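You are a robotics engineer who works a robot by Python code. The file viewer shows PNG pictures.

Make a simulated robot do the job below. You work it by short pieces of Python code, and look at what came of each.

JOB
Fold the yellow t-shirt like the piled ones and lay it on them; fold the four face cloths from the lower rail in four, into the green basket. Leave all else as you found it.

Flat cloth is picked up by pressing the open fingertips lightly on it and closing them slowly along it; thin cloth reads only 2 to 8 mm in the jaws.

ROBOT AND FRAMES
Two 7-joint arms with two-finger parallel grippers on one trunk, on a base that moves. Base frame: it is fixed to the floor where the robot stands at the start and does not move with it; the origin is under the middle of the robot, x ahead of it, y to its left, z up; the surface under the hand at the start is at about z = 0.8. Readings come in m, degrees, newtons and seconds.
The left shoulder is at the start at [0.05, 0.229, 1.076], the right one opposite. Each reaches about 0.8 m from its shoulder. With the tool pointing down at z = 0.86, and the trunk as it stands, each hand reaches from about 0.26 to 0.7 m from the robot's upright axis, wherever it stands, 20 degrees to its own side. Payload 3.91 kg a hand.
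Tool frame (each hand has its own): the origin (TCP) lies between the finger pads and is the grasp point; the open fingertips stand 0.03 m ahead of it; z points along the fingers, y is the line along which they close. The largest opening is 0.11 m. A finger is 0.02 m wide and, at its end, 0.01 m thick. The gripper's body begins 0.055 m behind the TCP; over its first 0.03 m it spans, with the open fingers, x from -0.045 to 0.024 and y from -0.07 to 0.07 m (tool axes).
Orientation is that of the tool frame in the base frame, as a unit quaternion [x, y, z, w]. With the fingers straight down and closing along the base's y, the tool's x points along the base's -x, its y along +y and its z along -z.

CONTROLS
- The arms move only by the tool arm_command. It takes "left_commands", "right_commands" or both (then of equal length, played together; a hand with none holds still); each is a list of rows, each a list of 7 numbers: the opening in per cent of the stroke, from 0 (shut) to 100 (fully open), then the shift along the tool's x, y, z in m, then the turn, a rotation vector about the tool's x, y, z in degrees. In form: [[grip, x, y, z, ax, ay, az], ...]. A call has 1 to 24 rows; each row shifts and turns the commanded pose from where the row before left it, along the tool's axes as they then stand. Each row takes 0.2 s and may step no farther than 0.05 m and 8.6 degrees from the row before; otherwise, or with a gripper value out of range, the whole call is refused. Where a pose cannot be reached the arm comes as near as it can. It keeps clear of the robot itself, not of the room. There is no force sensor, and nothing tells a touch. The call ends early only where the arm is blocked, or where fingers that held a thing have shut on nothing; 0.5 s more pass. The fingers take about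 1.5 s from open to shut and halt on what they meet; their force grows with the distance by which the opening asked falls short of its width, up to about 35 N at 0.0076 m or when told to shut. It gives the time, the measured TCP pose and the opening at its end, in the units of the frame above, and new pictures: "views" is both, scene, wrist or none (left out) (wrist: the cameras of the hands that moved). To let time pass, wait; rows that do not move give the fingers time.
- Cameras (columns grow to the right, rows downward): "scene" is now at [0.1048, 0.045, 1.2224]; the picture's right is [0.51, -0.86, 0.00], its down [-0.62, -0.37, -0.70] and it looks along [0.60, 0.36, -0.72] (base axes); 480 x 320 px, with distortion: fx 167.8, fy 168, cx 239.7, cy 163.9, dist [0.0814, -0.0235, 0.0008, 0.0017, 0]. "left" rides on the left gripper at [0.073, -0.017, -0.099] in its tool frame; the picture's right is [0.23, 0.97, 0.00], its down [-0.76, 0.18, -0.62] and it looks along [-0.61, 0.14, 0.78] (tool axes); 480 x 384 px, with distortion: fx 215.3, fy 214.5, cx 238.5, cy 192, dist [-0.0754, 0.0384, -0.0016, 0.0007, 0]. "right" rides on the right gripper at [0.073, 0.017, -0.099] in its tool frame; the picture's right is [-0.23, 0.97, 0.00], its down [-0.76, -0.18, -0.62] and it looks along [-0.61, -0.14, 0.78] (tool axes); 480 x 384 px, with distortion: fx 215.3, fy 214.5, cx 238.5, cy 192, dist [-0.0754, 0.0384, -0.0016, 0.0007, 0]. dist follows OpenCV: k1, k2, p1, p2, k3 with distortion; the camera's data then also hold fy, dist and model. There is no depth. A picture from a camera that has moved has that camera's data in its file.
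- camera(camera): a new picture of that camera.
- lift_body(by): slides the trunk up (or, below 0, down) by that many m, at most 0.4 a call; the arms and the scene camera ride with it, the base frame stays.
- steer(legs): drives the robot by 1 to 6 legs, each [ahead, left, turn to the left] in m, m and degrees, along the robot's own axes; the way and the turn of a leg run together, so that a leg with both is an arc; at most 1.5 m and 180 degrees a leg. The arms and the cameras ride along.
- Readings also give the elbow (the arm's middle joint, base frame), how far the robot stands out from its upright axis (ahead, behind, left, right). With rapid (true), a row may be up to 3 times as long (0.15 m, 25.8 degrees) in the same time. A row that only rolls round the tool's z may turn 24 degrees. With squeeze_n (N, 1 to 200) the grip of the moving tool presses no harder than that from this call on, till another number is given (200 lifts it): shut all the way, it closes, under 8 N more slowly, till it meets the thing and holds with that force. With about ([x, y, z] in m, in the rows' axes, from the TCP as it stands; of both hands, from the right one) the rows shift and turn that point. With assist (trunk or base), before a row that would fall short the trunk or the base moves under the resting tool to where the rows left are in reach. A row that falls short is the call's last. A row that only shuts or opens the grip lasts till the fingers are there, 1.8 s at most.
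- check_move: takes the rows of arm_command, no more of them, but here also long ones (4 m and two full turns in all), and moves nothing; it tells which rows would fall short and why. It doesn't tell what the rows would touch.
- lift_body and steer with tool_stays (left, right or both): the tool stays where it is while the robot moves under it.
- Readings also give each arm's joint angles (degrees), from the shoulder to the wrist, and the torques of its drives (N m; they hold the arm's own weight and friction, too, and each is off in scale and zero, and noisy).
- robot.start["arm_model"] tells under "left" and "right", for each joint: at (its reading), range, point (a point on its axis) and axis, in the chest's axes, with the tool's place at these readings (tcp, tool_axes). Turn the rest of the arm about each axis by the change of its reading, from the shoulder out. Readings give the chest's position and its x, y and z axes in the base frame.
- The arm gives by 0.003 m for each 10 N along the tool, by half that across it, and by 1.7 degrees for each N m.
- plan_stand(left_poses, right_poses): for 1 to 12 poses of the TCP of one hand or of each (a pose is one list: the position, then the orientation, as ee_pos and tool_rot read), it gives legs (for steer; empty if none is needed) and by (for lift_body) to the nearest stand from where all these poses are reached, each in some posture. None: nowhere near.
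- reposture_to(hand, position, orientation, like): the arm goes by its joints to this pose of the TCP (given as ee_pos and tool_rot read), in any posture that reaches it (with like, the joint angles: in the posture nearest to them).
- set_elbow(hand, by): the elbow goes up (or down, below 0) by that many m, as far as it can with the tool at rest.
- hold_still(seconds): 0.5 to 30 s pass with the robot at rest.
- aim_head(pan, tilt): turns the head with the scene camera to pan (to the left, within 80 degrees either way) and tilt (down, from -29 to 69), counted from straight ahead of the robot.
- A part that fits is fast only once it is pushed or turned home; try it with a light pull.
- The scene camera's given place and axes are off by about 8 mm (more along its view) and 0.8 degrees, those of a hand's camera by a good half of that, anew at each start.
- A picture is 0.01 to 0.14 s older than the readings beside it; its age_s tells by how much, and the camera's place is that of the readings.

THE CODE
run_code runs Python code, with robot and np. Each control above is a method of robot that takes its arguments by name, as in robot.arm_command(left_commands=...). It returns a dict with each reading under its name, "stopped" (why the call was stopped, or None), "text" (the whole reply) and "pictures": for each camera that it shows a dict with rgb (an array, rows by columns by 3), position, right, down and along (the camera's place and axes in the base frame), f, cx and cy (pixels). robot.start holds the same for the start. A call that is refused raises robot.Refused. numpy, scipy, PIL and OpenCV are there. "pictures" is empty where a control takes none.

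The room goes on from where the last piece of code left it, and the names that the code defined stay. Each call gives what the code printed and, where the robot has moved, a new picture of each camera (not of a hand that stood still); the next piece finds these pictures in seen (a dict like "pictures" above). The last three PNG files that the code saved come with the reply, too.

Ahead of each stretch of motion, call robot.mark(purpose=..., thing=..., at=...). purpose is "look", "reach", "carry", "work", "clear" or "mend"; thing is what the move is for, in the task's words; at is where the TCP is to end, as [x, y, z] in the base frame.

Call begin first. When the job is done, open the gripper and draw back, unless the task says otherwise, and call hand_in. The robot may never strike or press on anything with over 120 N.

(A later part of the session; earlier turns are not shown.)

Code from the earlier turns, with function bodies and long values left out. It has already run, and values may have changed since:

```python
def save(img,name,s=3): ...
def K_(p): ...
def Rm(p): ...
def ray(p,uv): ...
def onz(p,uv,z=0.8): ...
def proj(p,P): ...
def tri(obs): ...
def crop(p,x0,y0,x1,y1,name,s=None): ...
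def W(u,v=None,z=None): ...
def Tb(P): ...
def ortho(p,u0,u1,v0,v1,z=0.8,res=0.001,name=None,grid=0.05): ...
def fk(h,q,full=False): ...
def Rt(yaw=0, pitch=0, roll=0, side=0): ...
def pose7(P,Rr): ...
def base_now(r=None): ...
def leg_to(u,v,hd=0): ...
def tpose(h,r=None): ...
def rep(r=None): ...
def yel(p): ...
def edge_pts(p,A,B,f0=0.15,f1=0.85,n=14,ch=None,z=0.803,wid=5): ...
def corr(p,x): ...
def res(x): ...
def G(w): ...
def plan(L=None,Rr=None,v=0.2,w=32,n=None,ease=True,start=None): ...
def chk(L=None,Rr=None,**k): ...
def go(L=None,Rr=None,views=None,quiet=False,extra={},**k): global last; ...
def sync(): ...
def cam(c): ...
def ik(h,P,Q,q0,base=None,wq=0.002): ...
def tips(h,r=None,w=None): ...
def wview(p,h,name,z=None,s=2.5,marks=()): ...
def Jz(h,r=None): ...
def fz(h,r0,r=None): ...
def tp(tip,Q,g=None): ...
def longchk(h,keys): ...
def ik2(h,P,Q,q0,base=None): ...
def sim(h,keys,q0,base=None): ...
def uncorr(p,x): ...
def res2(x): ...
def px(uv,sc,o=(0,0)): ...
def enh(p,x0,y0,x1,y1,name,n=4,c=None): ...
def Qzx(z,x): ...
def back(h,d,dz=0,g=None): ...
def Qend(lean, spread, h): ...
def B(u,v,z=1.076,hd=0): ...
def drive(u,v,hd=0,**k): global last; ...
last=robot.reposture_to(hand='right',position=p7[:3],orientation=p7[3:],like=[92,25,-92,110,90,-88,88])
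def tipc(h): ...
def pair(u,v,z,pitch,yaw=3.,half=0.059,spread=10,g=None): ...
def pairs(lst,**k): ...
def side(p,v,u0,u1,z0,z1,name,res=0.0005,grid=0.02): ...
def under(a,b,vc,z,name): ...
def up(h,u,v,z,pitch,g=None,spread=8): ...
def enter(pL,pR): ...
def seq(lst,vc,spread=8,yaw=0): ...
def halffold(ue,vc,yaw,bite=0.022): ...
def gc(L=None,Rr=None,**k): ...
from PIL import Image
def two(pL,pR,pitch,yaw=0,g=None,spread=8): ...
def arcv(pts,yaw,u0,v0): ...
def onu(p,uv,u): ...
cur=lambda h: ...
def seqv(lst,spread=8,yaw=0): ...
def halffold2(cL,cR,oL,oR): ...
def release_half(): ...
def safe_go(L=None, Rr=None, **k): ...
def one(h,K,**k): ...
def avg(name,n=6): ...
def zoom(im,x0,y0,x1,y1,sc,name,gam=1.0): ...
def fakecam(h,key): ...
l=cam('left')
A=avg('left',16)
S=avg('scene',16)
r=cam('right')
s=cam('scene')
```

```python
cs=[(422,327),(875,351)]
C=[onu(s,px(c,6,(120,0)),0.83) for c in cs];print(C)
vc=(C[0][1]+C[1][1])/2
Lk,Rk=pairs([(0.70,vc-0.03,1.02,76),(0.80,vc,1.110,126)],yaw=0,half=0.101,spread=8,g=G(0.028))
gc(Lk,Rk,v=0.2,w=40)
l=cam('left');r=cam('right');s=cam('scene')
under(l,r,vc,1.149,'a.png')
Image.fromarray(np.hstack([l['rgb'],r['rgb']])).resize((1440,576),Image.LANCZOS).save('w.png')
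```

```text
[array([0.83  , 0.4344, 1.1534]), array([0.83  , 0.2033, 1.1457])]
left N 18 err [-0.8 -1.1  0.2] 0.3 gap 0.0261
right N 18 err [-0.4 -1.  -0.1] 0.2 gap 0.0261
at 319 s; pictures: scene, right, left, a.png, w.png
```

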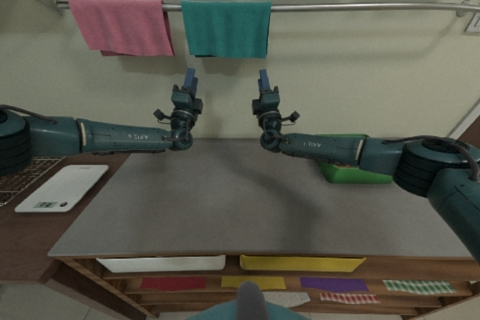

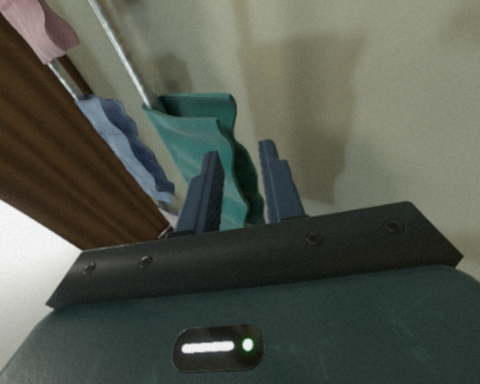

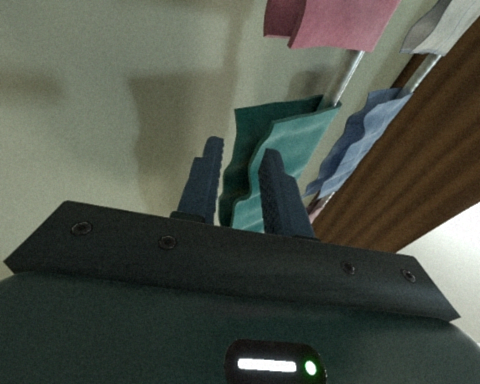

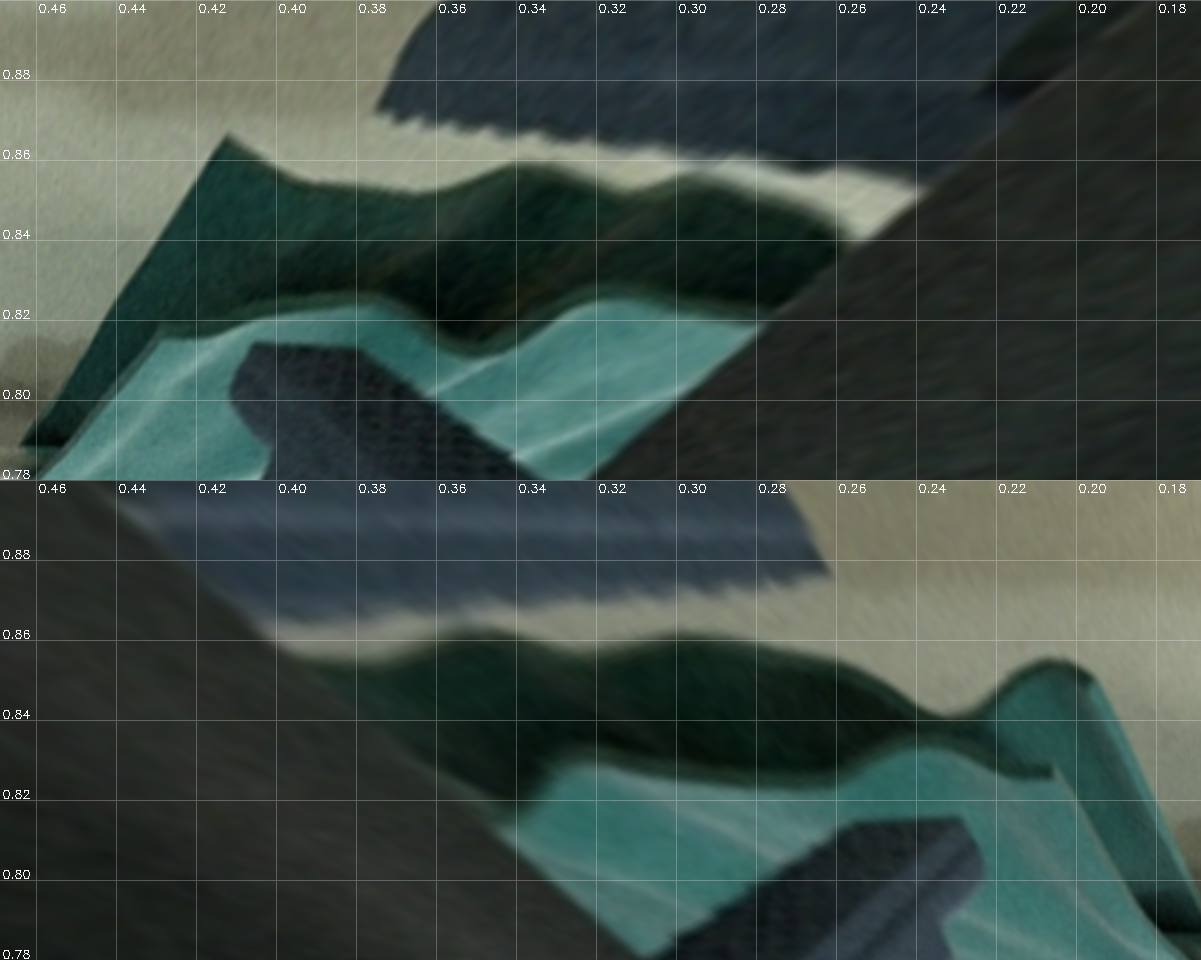

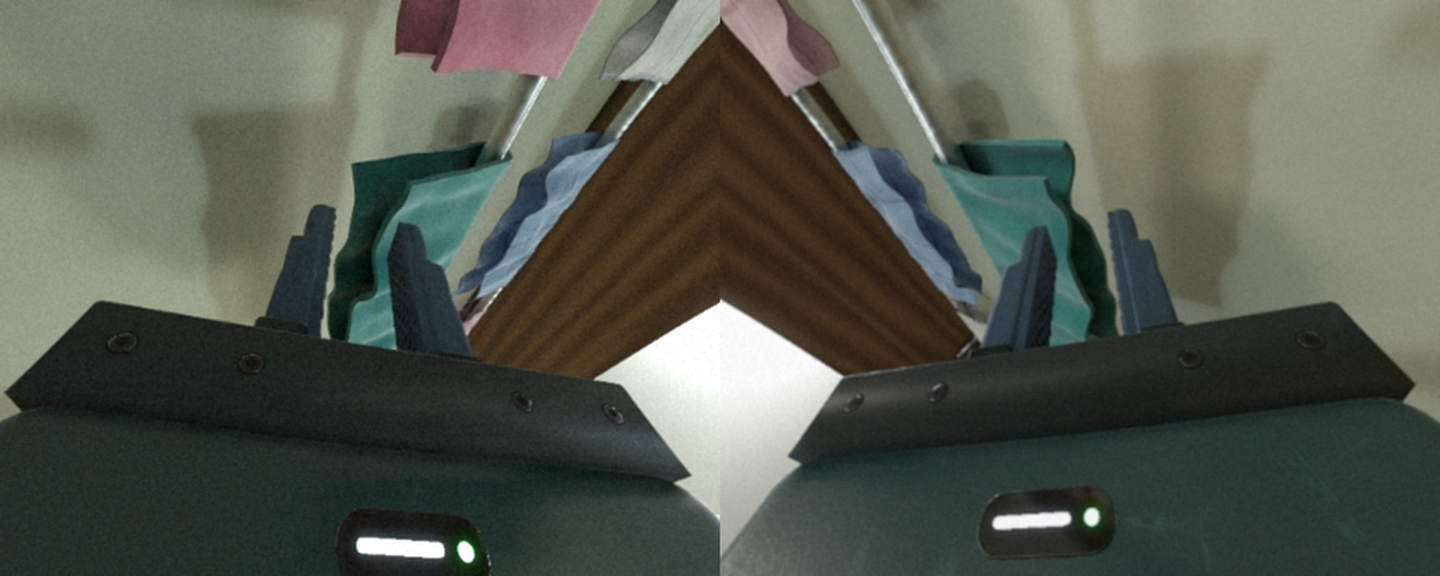

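```python
for a_,p,b_ in [((422,327),l,(409,183)),((875,351),r,(325,178)),((453,343),l,(352,163)),((885,328),r,(349,143))]:
    X,e=tri([(s,px(a_,6,(120,0))),(p,px(b_,1.5,(0,0)))]);print(Tb(X),e)
zoom(avg('right',8),180,70,290,230,7,'r.png',gam=0.6)
zoom(avg('left',8),190,70,300,230,7,'l.png',gam=0.6)
```

```text
[0.8195 0.4284 1.1534] [array([0.8, 0.6]), array([ 2.5, -2.4])]
[0.8243 0.203  1.1462] [array([-0.1,  0.1]), array([-0.3, -0.3])]
[0.8542 0.422  1.1416] [array([0.8, 0.7]), array([ 2.4, -2.3])]
[0.8542 0.1967 1.1506] [array([-0.6,  0.4]), array([-1.6, -1.9])]
at 319 s; pictures: r.png, l.png
```

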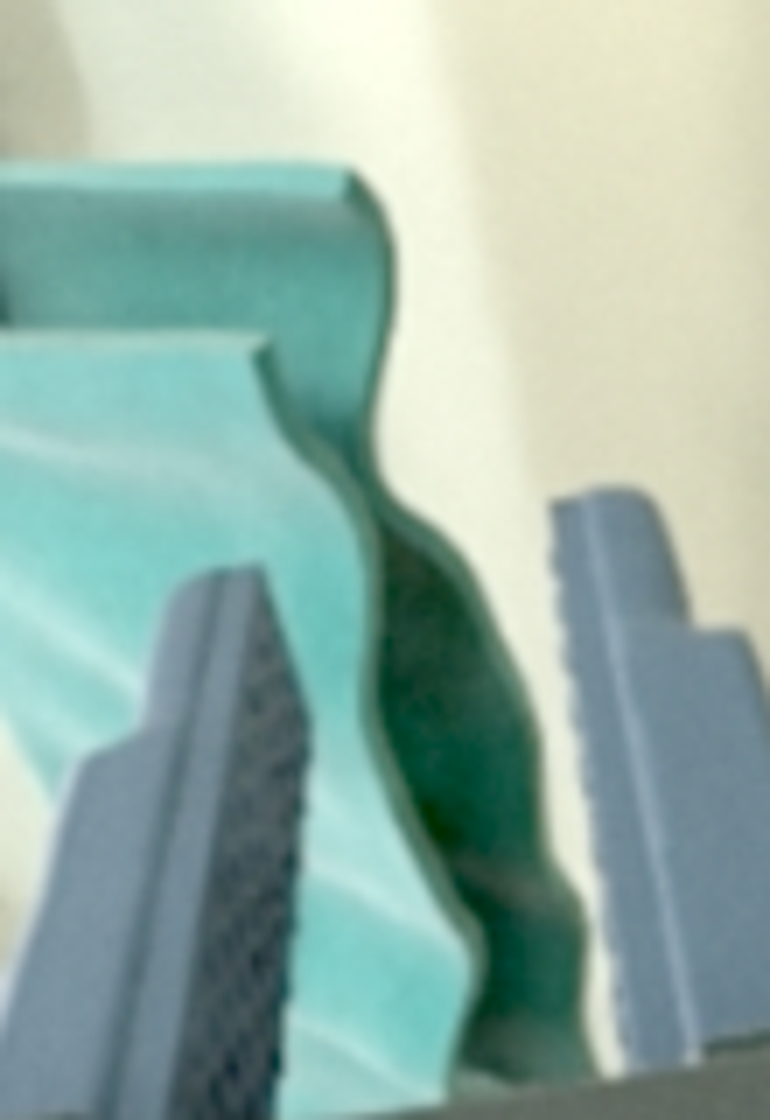

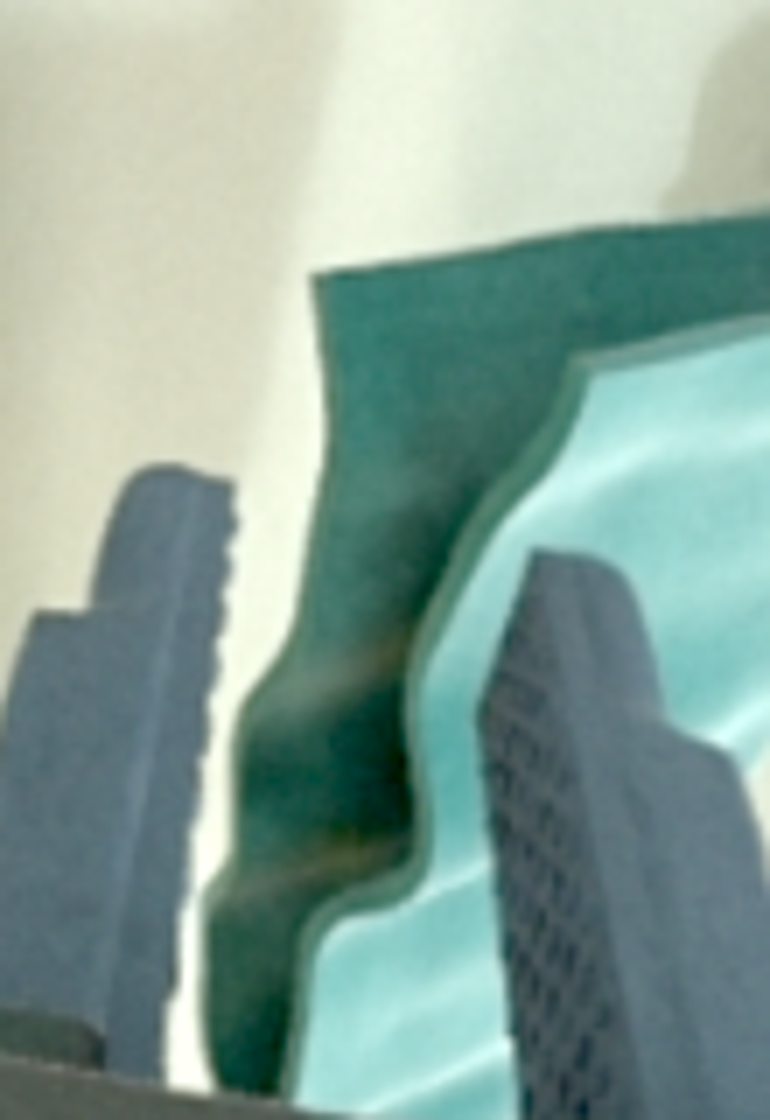

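```python
def enter2(pL,pR):
    K={}
    for h,p in(('left',pL),('right',pR)):
        K[h]=[up(h,p[0]-0.002,p[1],p[2]-0.012,138,G(0.026)),up(h,p[0]-0.001,p[1],p[2]+0.012,140),up(h,p[0]+0.005,p[1],p[2]+0.024,140)]
    gc(K['left'],K['right'],v=0.05,w=25)
enter2((0.824,0.414,1.153),(0.8245,0.2095,1.146))
l=cam('left');r=cam('right')
im=np.hstack([avg('left',4)[60:240,140:340],avg('right',4)[60:240,140:340]])
zoom(im,0,0,400,180,4,'w.png',gam=0.7)
```

```text
left N 9 err [-0.1 -0.9  1. ] 0.2 gap 0.0261
right N 9 err [-0.1 -1.2 -0.6] 0.2 gap 0.0261
at 321 s; pictures: scene, right, left, w.png
```

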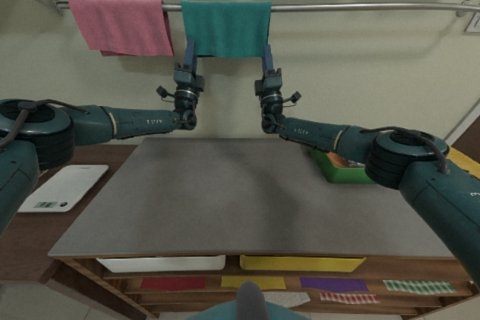

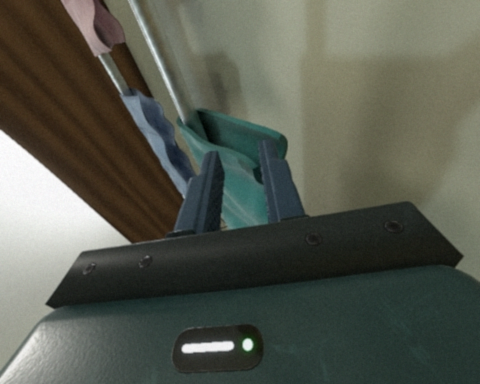

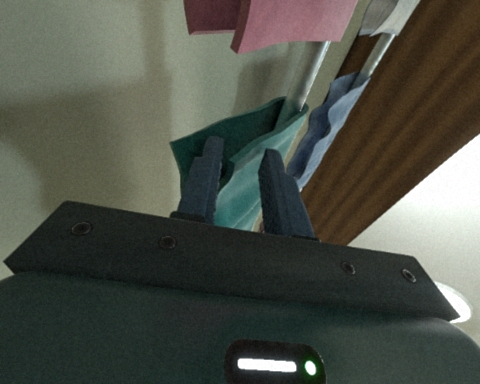

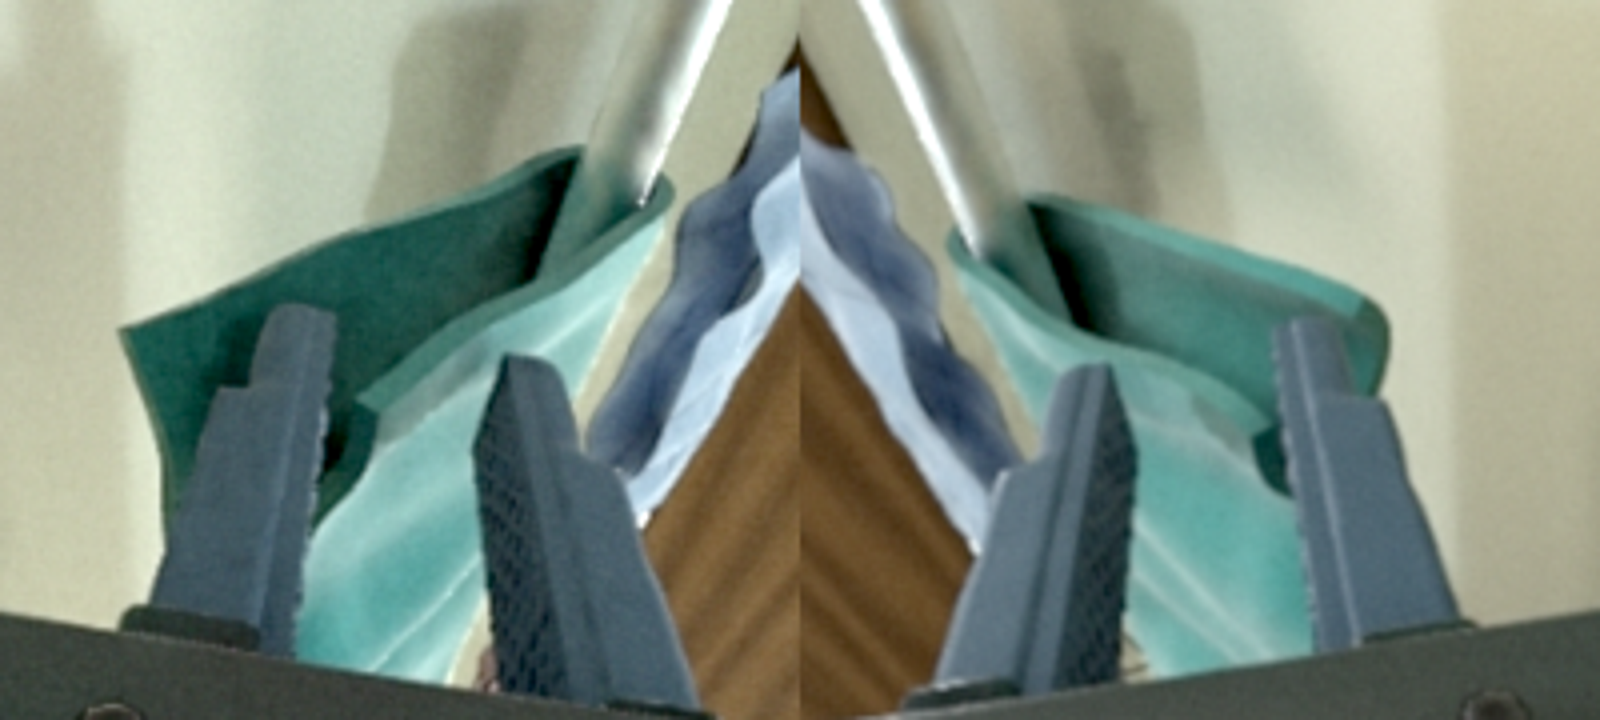

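```python
go([(None,None,0)],[(None,None,0)],n=4,ease=False)
im=np.hstack([avg('left',4)[60:240,140:340],avg('right',4)[60:240,140:340]])
zoom(im,0,0,400,180,4,'w.png',gam=0.7)
```

```text
left N 4 err [-0.1 -0.7  0.1] 0.2 gap 0.0027
right N 4 err [ 0.  -1.2 -0.6] 0.2 gap 0.0027
at 323 s; pictures: scene, right, left, w.png
```

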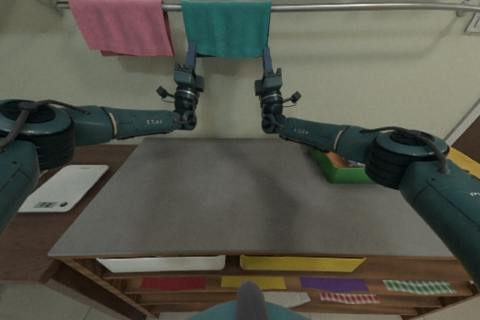

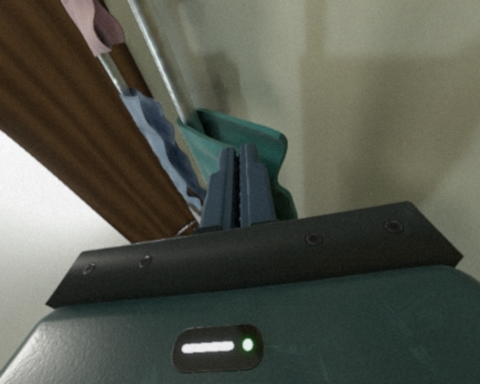

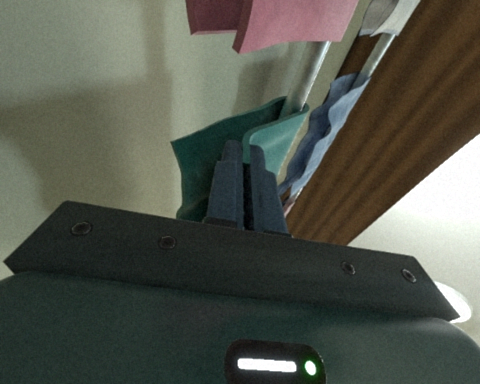

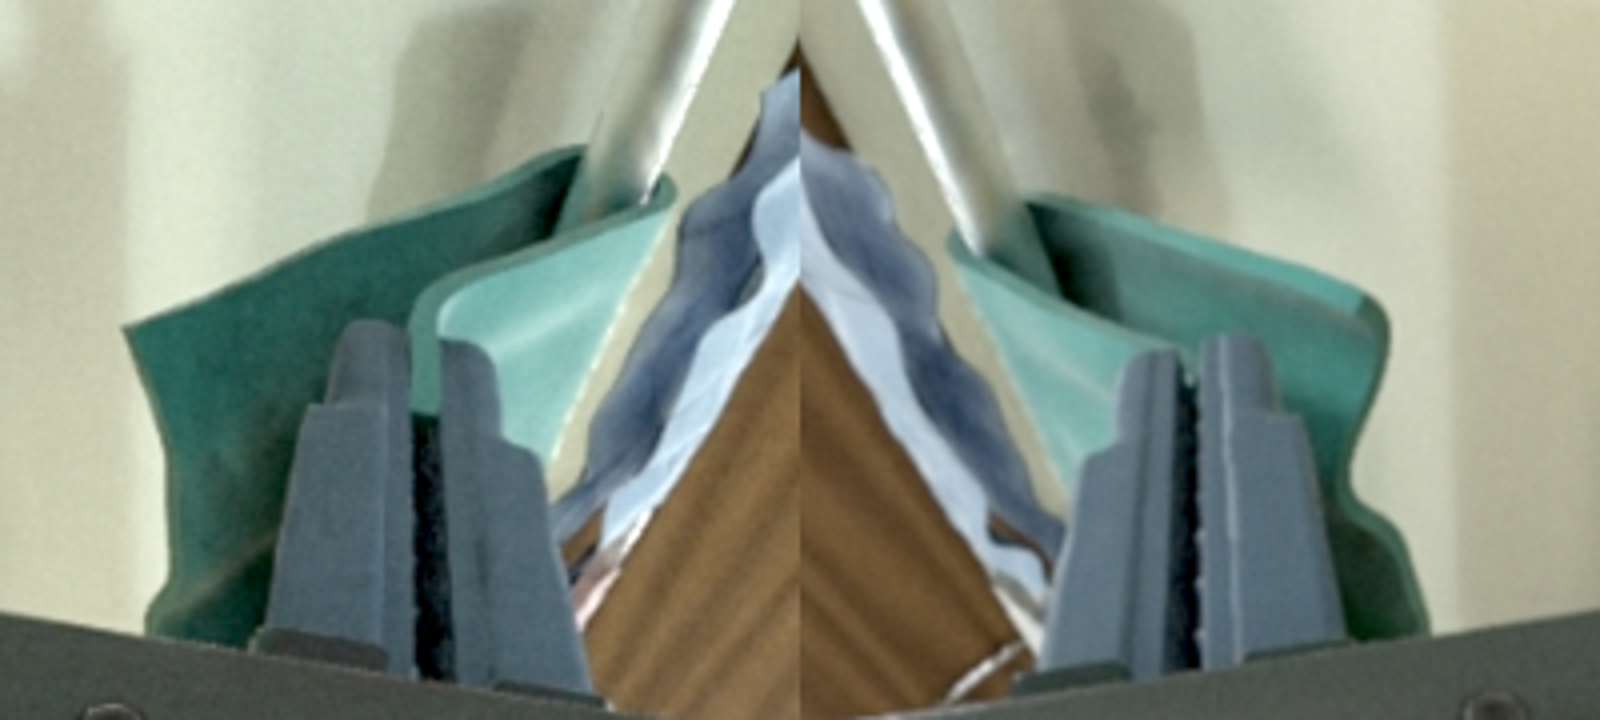

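```python
HF=0.1085;v0=0.312;vc=0.235
robot.mark(purpose='carry',thing='teal face cloth',at=list(W(0.595,vc,0.94)))
Lk,Rk=seq([(0.775,1.20,122,0.104),(0.68,1.238,98,0.1065),(0.60,1.24,75,HF)],v0)
L2,R2=seqv([(0.51,0.265,1.12,30),(0.47,vc,1.038,10),(0.497,vc,1.007,4),(0.555,vc,0.96,0),(0.595,vc,0.912,0)])
chk(Lk,Rk,v=0.12,w=32)
q=sim('left',Lk+L2,np.array(last['left_joint angles']));q=sim('right',Rk+R2,np.array(last['right_joint angles']))
```

```text
13 rows; every row is in reach
   [0.75  0.42  1.184] [ 113   33 -122   92  -32  -64   41] err 0 0 elb [0.39 0.66 1.17]
   [0.651 0.423 1.234] [ 139   43 -123  117   16  -56   17] err 0 0 elb [0.31 0.7  1.25]
   [0.571 0.425 1.248] [ 157   45 -119  121   66  -56   -8] err 0 0 elb [0.24 0.71 1.28]
   [0.495 0.378 1.146] [ 150   37 -111  115  113  -71  -20] err 0 0 elb [0.28 0.68 1.3 ]
   [0.465 0.348 1.067] [ 140   32 -112  114  124  -71  -18] err 0 0 elb [0.32 0.65 1.28]
   [0.495 0.348 1.037] [ 133   30 -114  107  125  -72  -23] err 0 0 elb [0.35 0.64 1.26]
   [0.555 0.348 0.99 ] [ 123   25 -117   94  124  -72  -32] err 0 0 elb [0.39 0.62 1.23]
   [0.595 0.348 0.942] [ 116   22 -119   85  122  -69  -37] err 0 0 elb [0.41 0.6  1.2 ]
   [0.75  0.204 1.184] [  99   26 -101   87  -33  -62   24] err 0 0 elb [ 0.43 -0.07  1.12]
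   [0.651 0.201 1.234] [116  34 -95 112  16 -69   0] err 0 0 elb [ 0.38 -0.11  1.19]
   [0.571 0.199 1.248] [127  36 -85 116  56 -80 -10] err 0 0 elb [ 0.35 -0.12  1.24]
   [0.495 0.152 1.146] [123  43 -80 116 100 -92 -16] err 0 0 elb [ 0.34 -0.15  1.21]
   [0.465 0.122 1.067] [115  49 -83 119 110 -94 -18] err 0 0 elb [ 0.34 -0.18  1.17]
   [0.495 0.122 1.037] [110  47 -86 112 109 -93 -23] err 0 0 elb [ 0.35 -0.17  1.15]
   [0.555 0.122 0.99 ] [104  41 -90  98 106 -91 -32] err 0 0 elb [ 0.38 -0.14  1.13]
   [0.595 0.122 0.942] [ 98  38 -92  90 102 -87 -38] err 0 0 elb [ 0.4  -0.13  1.11]
at 323 s; pictures: scene
```

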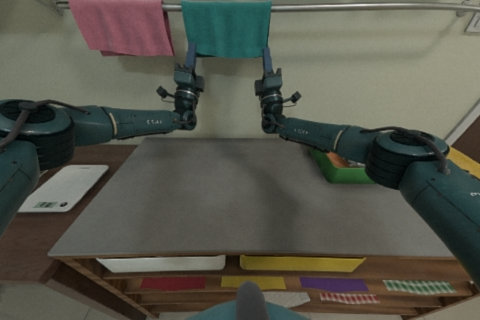

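```python
gc(Lk,Rk,v=0.12,w=32)
assert min(last['left_finger_gap'],last['right_finger_gap'])>0.0015
gc(L2,R2,v=0.15,w=34)
l=cam('left');r=cam('right');s=cam('scene')
Image.fromarray(np.hstack([l['rgb'],r['rgb']])).resize((1440,576),Image.LANCZOS).save('w.png')
ortho(s,0.40,0.66,vc-0.18,vc+0.18,z=0.803,res=0.0004,name='o2.png',grid=0.02);
```

```text
left N 13 err [-0.9 -1.3  0.5] 0.2 gap 0.0027
right N 13 err [ 0.2 -1.  -0.6] 0.1 gap 0.0027
left N 18 err [-0.6 -1.3  0.3] 0.3 gap 0.0027
right N 18 err [-0.6 -0.1 -0.2] 0.3 gap 0.0027
at 332 s; pictures: scene, right, left, w.png, o2.png
```

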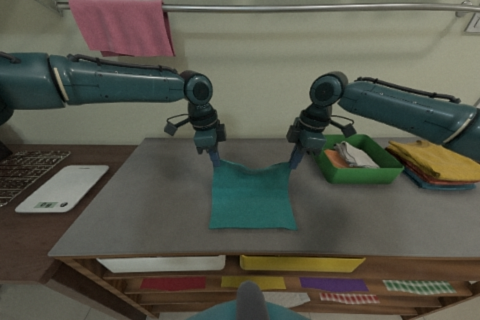

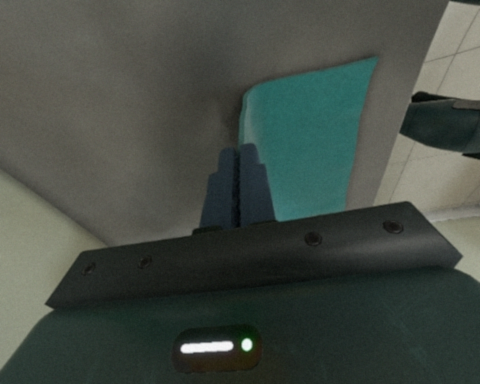

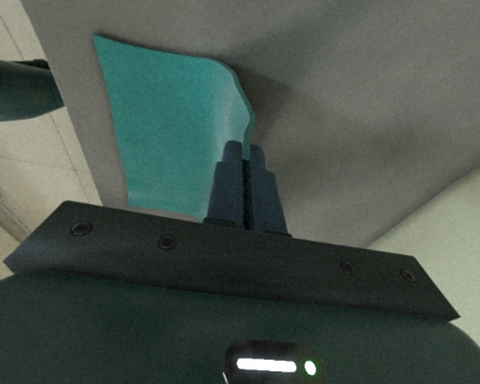

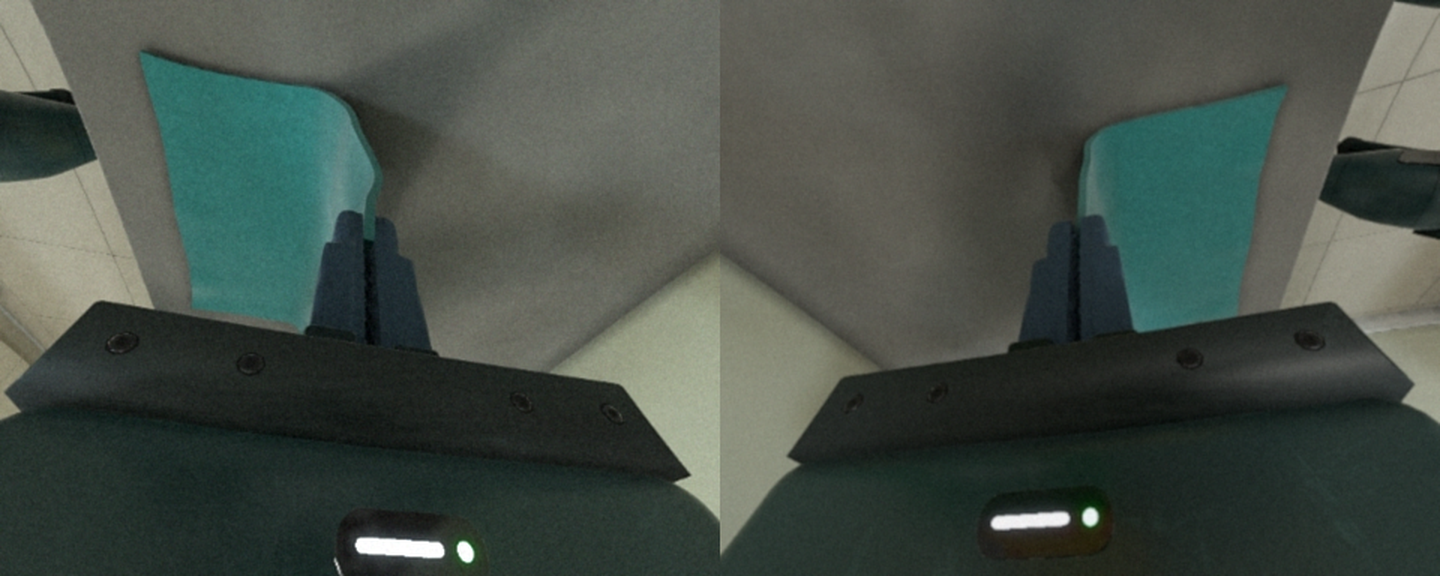

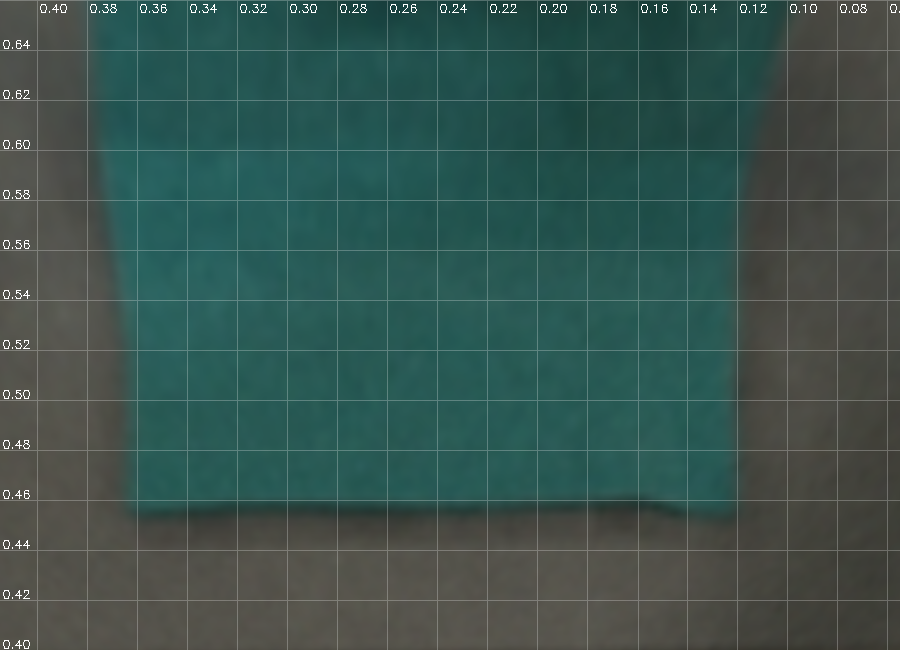

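```python
cL=Tb(onz(l,px((140,52),1.5),0.803)[0]);cR=Tb(onz(r,px((565,86),1.5),0.803)[0]);print(cL,cR)
def bite(h,p,uv,xt):
    P,Q=tpose(h);o=Q.inv().apply(Tb(np.array(p['position']))-P);d=Q.inv().apply(Tb(ray(p,uv)[0]))
    X=o+d*(xt-o[0])/d[0];return round(0.03-X[2],4)
print([bite('left',l,(246,159),x) for x in (0.01,0.014,0.018)],[bite('right',r,(237,156.5),x) for x in (0.003,0.006,0.01)])
print('tip ref',bite('left',l,(240,142),0.01),bite('right',r,(241,144),0.01))
im=np.hstack([avg('left',8)[110:200,215:275],avg('right',8)[110:200,210:270]])
zoom(im,0,0,120,90,10,'w.png',gam=0.6)
```

```text
[0.4524 0.3594 0.803 ] [0.4554 0.1197 0.803 ]
[np.float64(0.0225), np.float64(0.0298), np.float64(0.037)] [np.float64(-0.001), np.float64(0.0046), np.float64(0.0121)]
tip ref 0.0029 -0.0042
at 332 s; pictures: w.png
```

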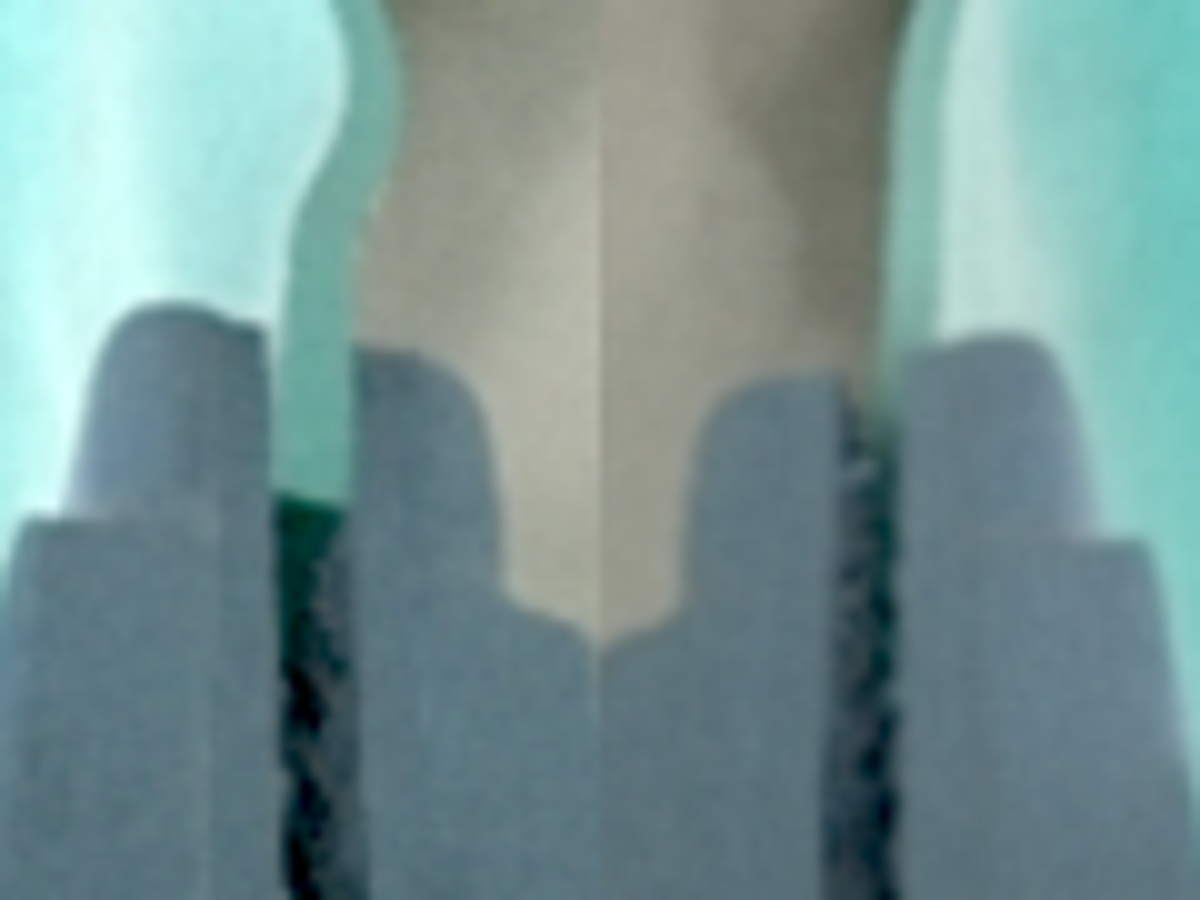

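```python
HF=0.111
Lk,Rk=halffold2(cL+[0.001,-0.0025,0],cR+[0.0,-0.0025,0],0.026,0.025)
robot.mark(purpose='work',thing='teal face cloth',at=list(W(0.466,0.237,0.84)))
gc(Lk,Rk,v=0.1,w=25)
l=cam('left');r=cam('right');s=cam('scene')
im=np.hstack([avg('left',4)[90:230,180:380],avg('right',4)[90:230,110:310]])
zoom(im,0,0,400,140,4,'w.png',gam=0.7)
ortho(s,0.40,0.66,vc-0.18,vc+0.18,z=0.806,res=0.0004,name='o2.png',grid=0.02);
```

```text
vc 0.2370328852069523 yaw 0.47427612534335656
left N 11 err [-0.6 -1.1 -0.1] 0.5 gap 0.0027
right N 11 err [-0.2  0.3 -0.4] 0.4 gap 0.0027
at 334 s; pictures: scene, right, left, w.png, o2.png
```

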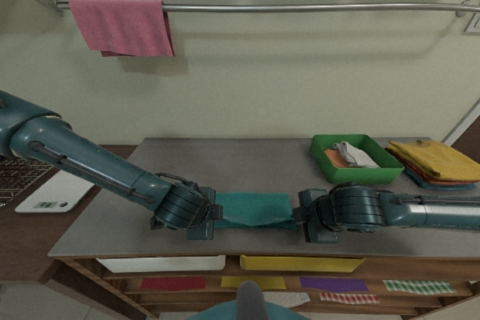

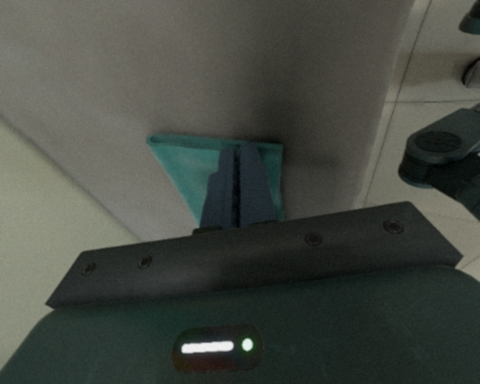

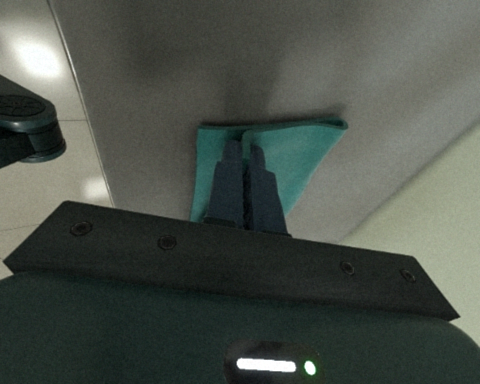

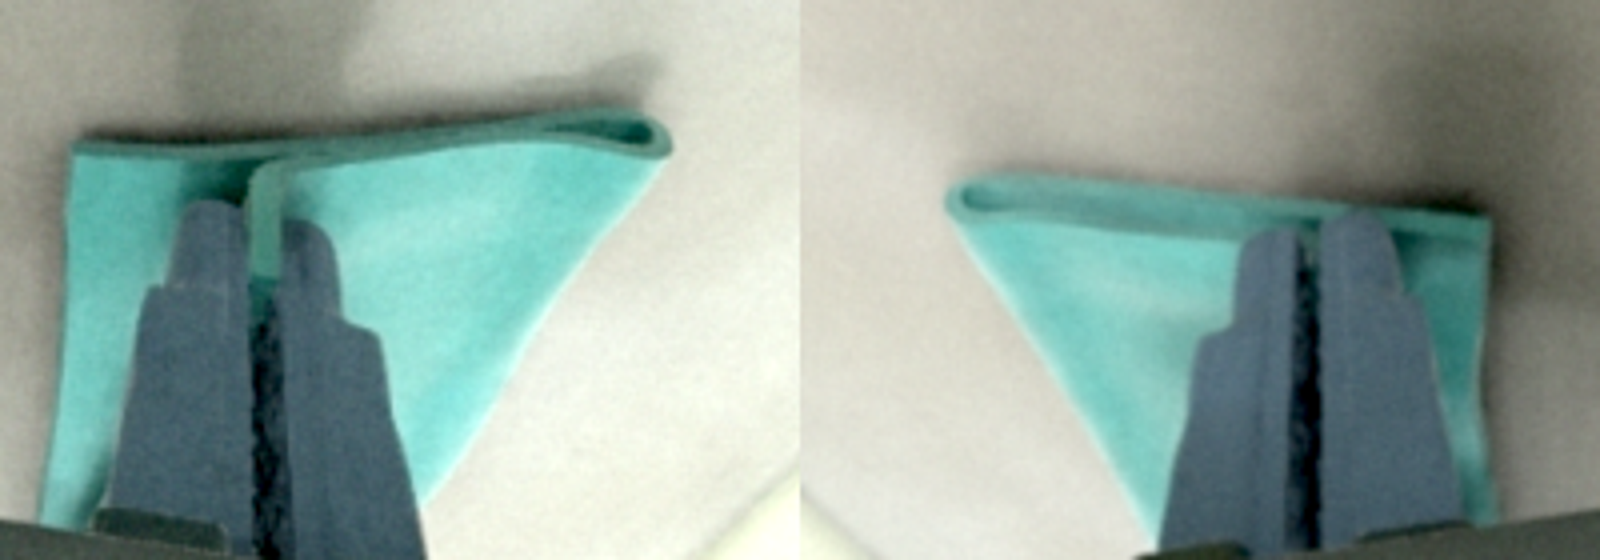

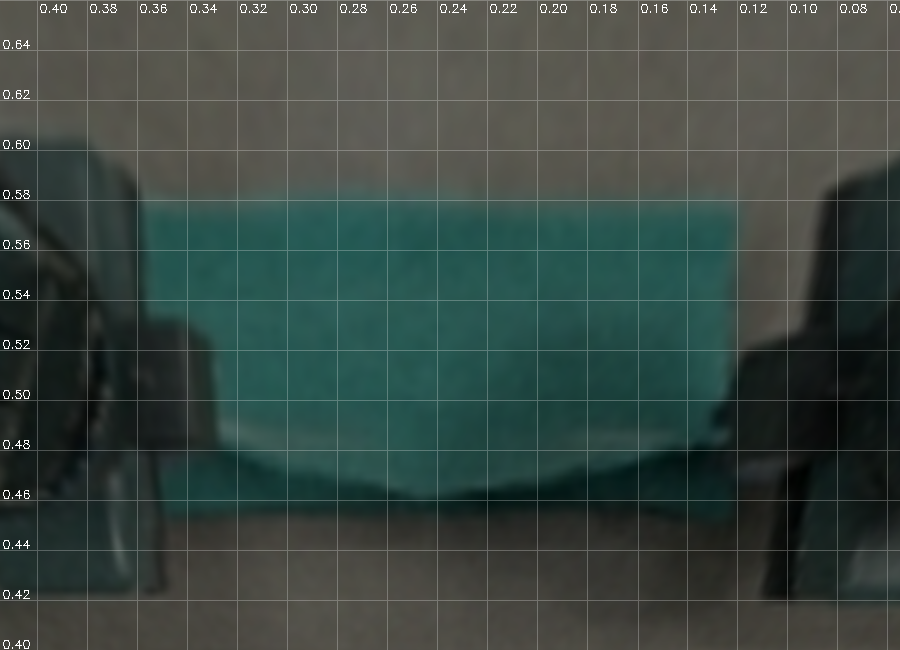

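```python
robot.mark(purpose='clear',thing='teal face cloth',at=list(W(0.46,0.125,0.877)))
a1,b1=release_half()
Lk=[a1,tp((0.475,0.44,0.895),Rt(0,18,0,0)*Rt().inv()*Rt(side=-8,roll=90),G(0.024)),up('left',0.52,0.56,0.95,28,G(0.028))]
Rk=[b1,tp((0.475,0.205,0.885),Rt(0,8,-55,6),G(0.03)),tp((0.515,0.346,0.86),Rt(0,0,0,-4),G(0.036))]
robot.mark(purpose='reach',thing='teal face cloth',at=list(W(0.515,0.35,0.83)))
gc(Lk,Rk,v=0.18,w=60)
s=cam('scene'); l=cam('left'); r=cam('right')
wview(r,'right','w.png',z=0.803,s=2)
ortho(r,0.42,0.62,vc-0.16,vc+0.18,z=0.806,res=0.0004,name='o.png',grid=0.02);
ortho(s,0.42,0.62,vc-0.16,vc+0.18,z=0.806,res=0.0004,name='o2.png',grid=0.02);
```

```text
left N 14 err [-0.4 -1.1 -0.3] 0.3 gap 0.0276
right N 14 err [-0.5 -0.6 -0. ] 0.2 gap 0.0366
at 339 s; pictures: scene, right, left, w.png, o.png, o2.png
```

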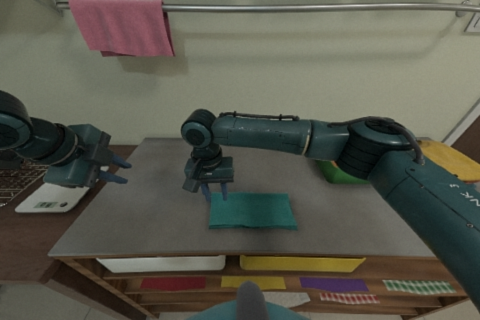

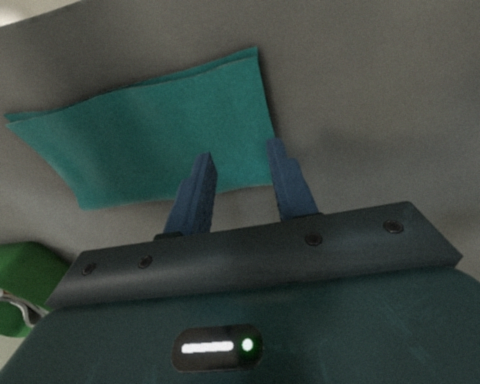

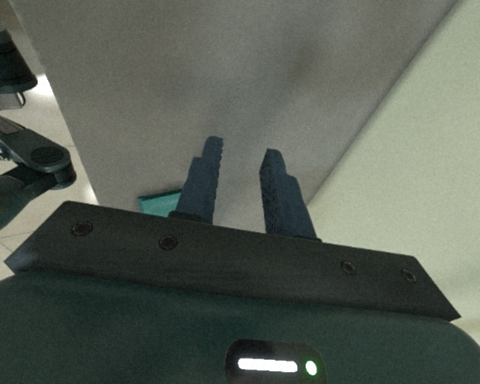

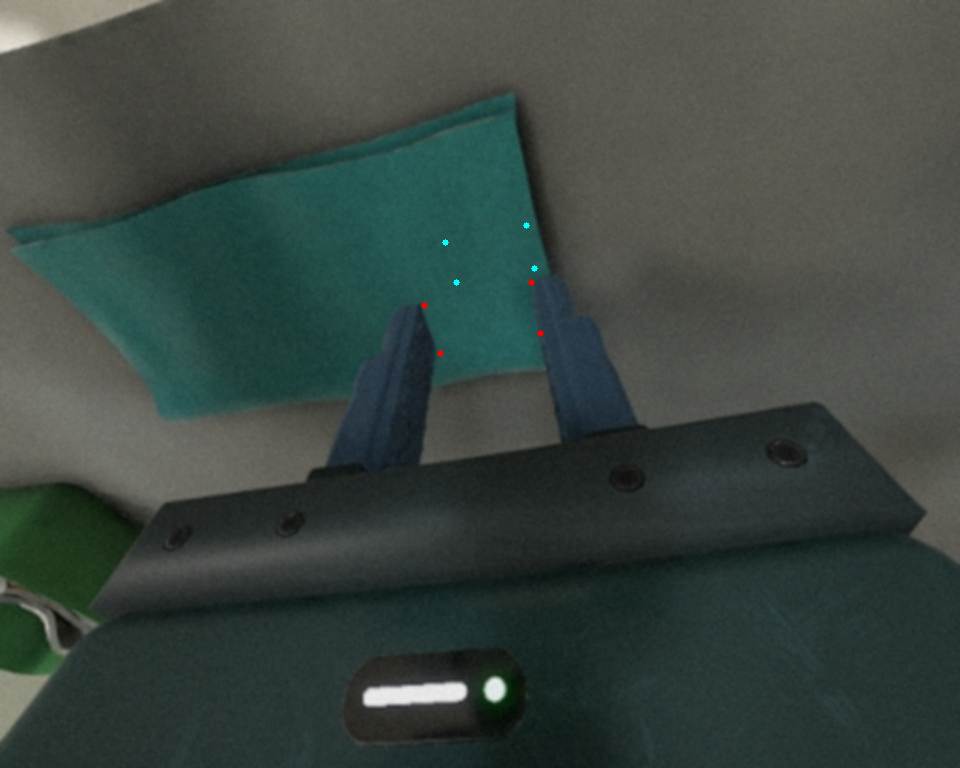

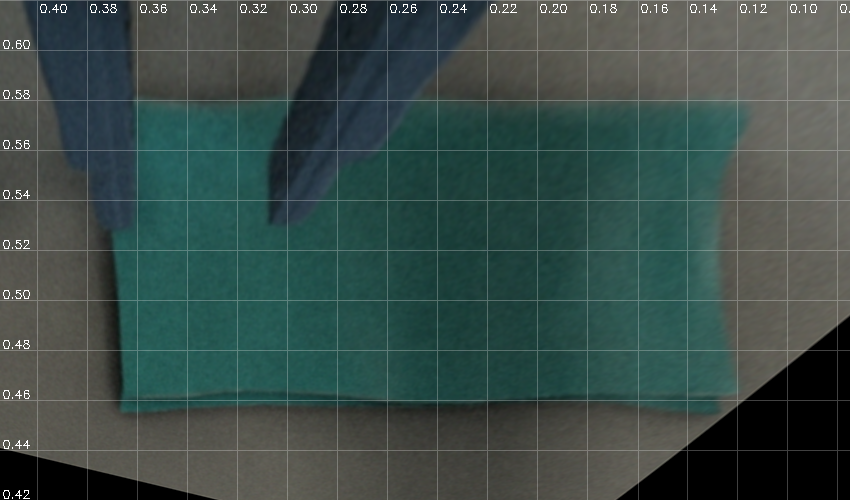

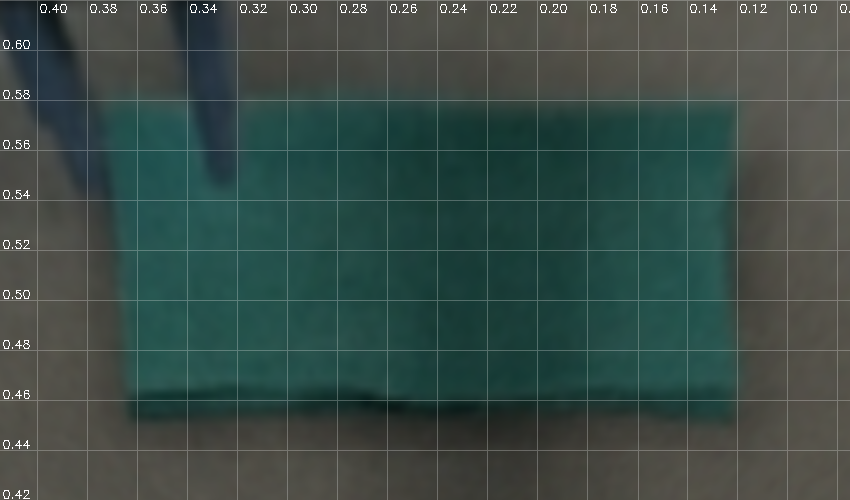

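```python
r0=last
Qp=Rt(-1,0,0,-8)
one('right',[tp((0.517,0.357,0.82),Qp,G(0.036)),tp((0.517,0.3575,0.8008),Qp,G(0.036))],v=0.07,w=20)
f=fz('right',r0);print(tips('right'),f)
wview(cam('right'),'right','w0.png',z=0.80,s=2)
one('right',[tp((0.517,0.347,0.7995),Qp,G(0.002))],n=8,ease=False)
one('right',[(None,None,0)],n=1,ease=False)
print(tips('right'),fz('right',r0))
zoom(avg('right',6),160,30,330,230,5,'r.png',gam=0.7)
```

```text
right N 6 err [-0.2  0.3  1.1] 0.5 gap 0.0366
[[0.5265 0.3398 0.8043]
 [0.5065 0.3401 0.8043]
 [0.5271 0.3761 0.7995]
 [0.5071 0.3764 0.7995]] [ 0.0475 -1.9312  3.8243]
right N 8 err [-0.4  2.3  4.8] 0.7 gap 0.0066
right N 1 err [-0.4  2.3  4.8] 0.8 gap 0.0066
[[0.5267 0.3462 0.8047]
 [0.5067 0.3464 0.8046]
 [0.5268 0.3527 0.8039]
 [0.5068 0.353  0.8038]] [0.5695 1.8037 9.4852]
at 342 s; pictures: scene, right, w0.png, r.png
```

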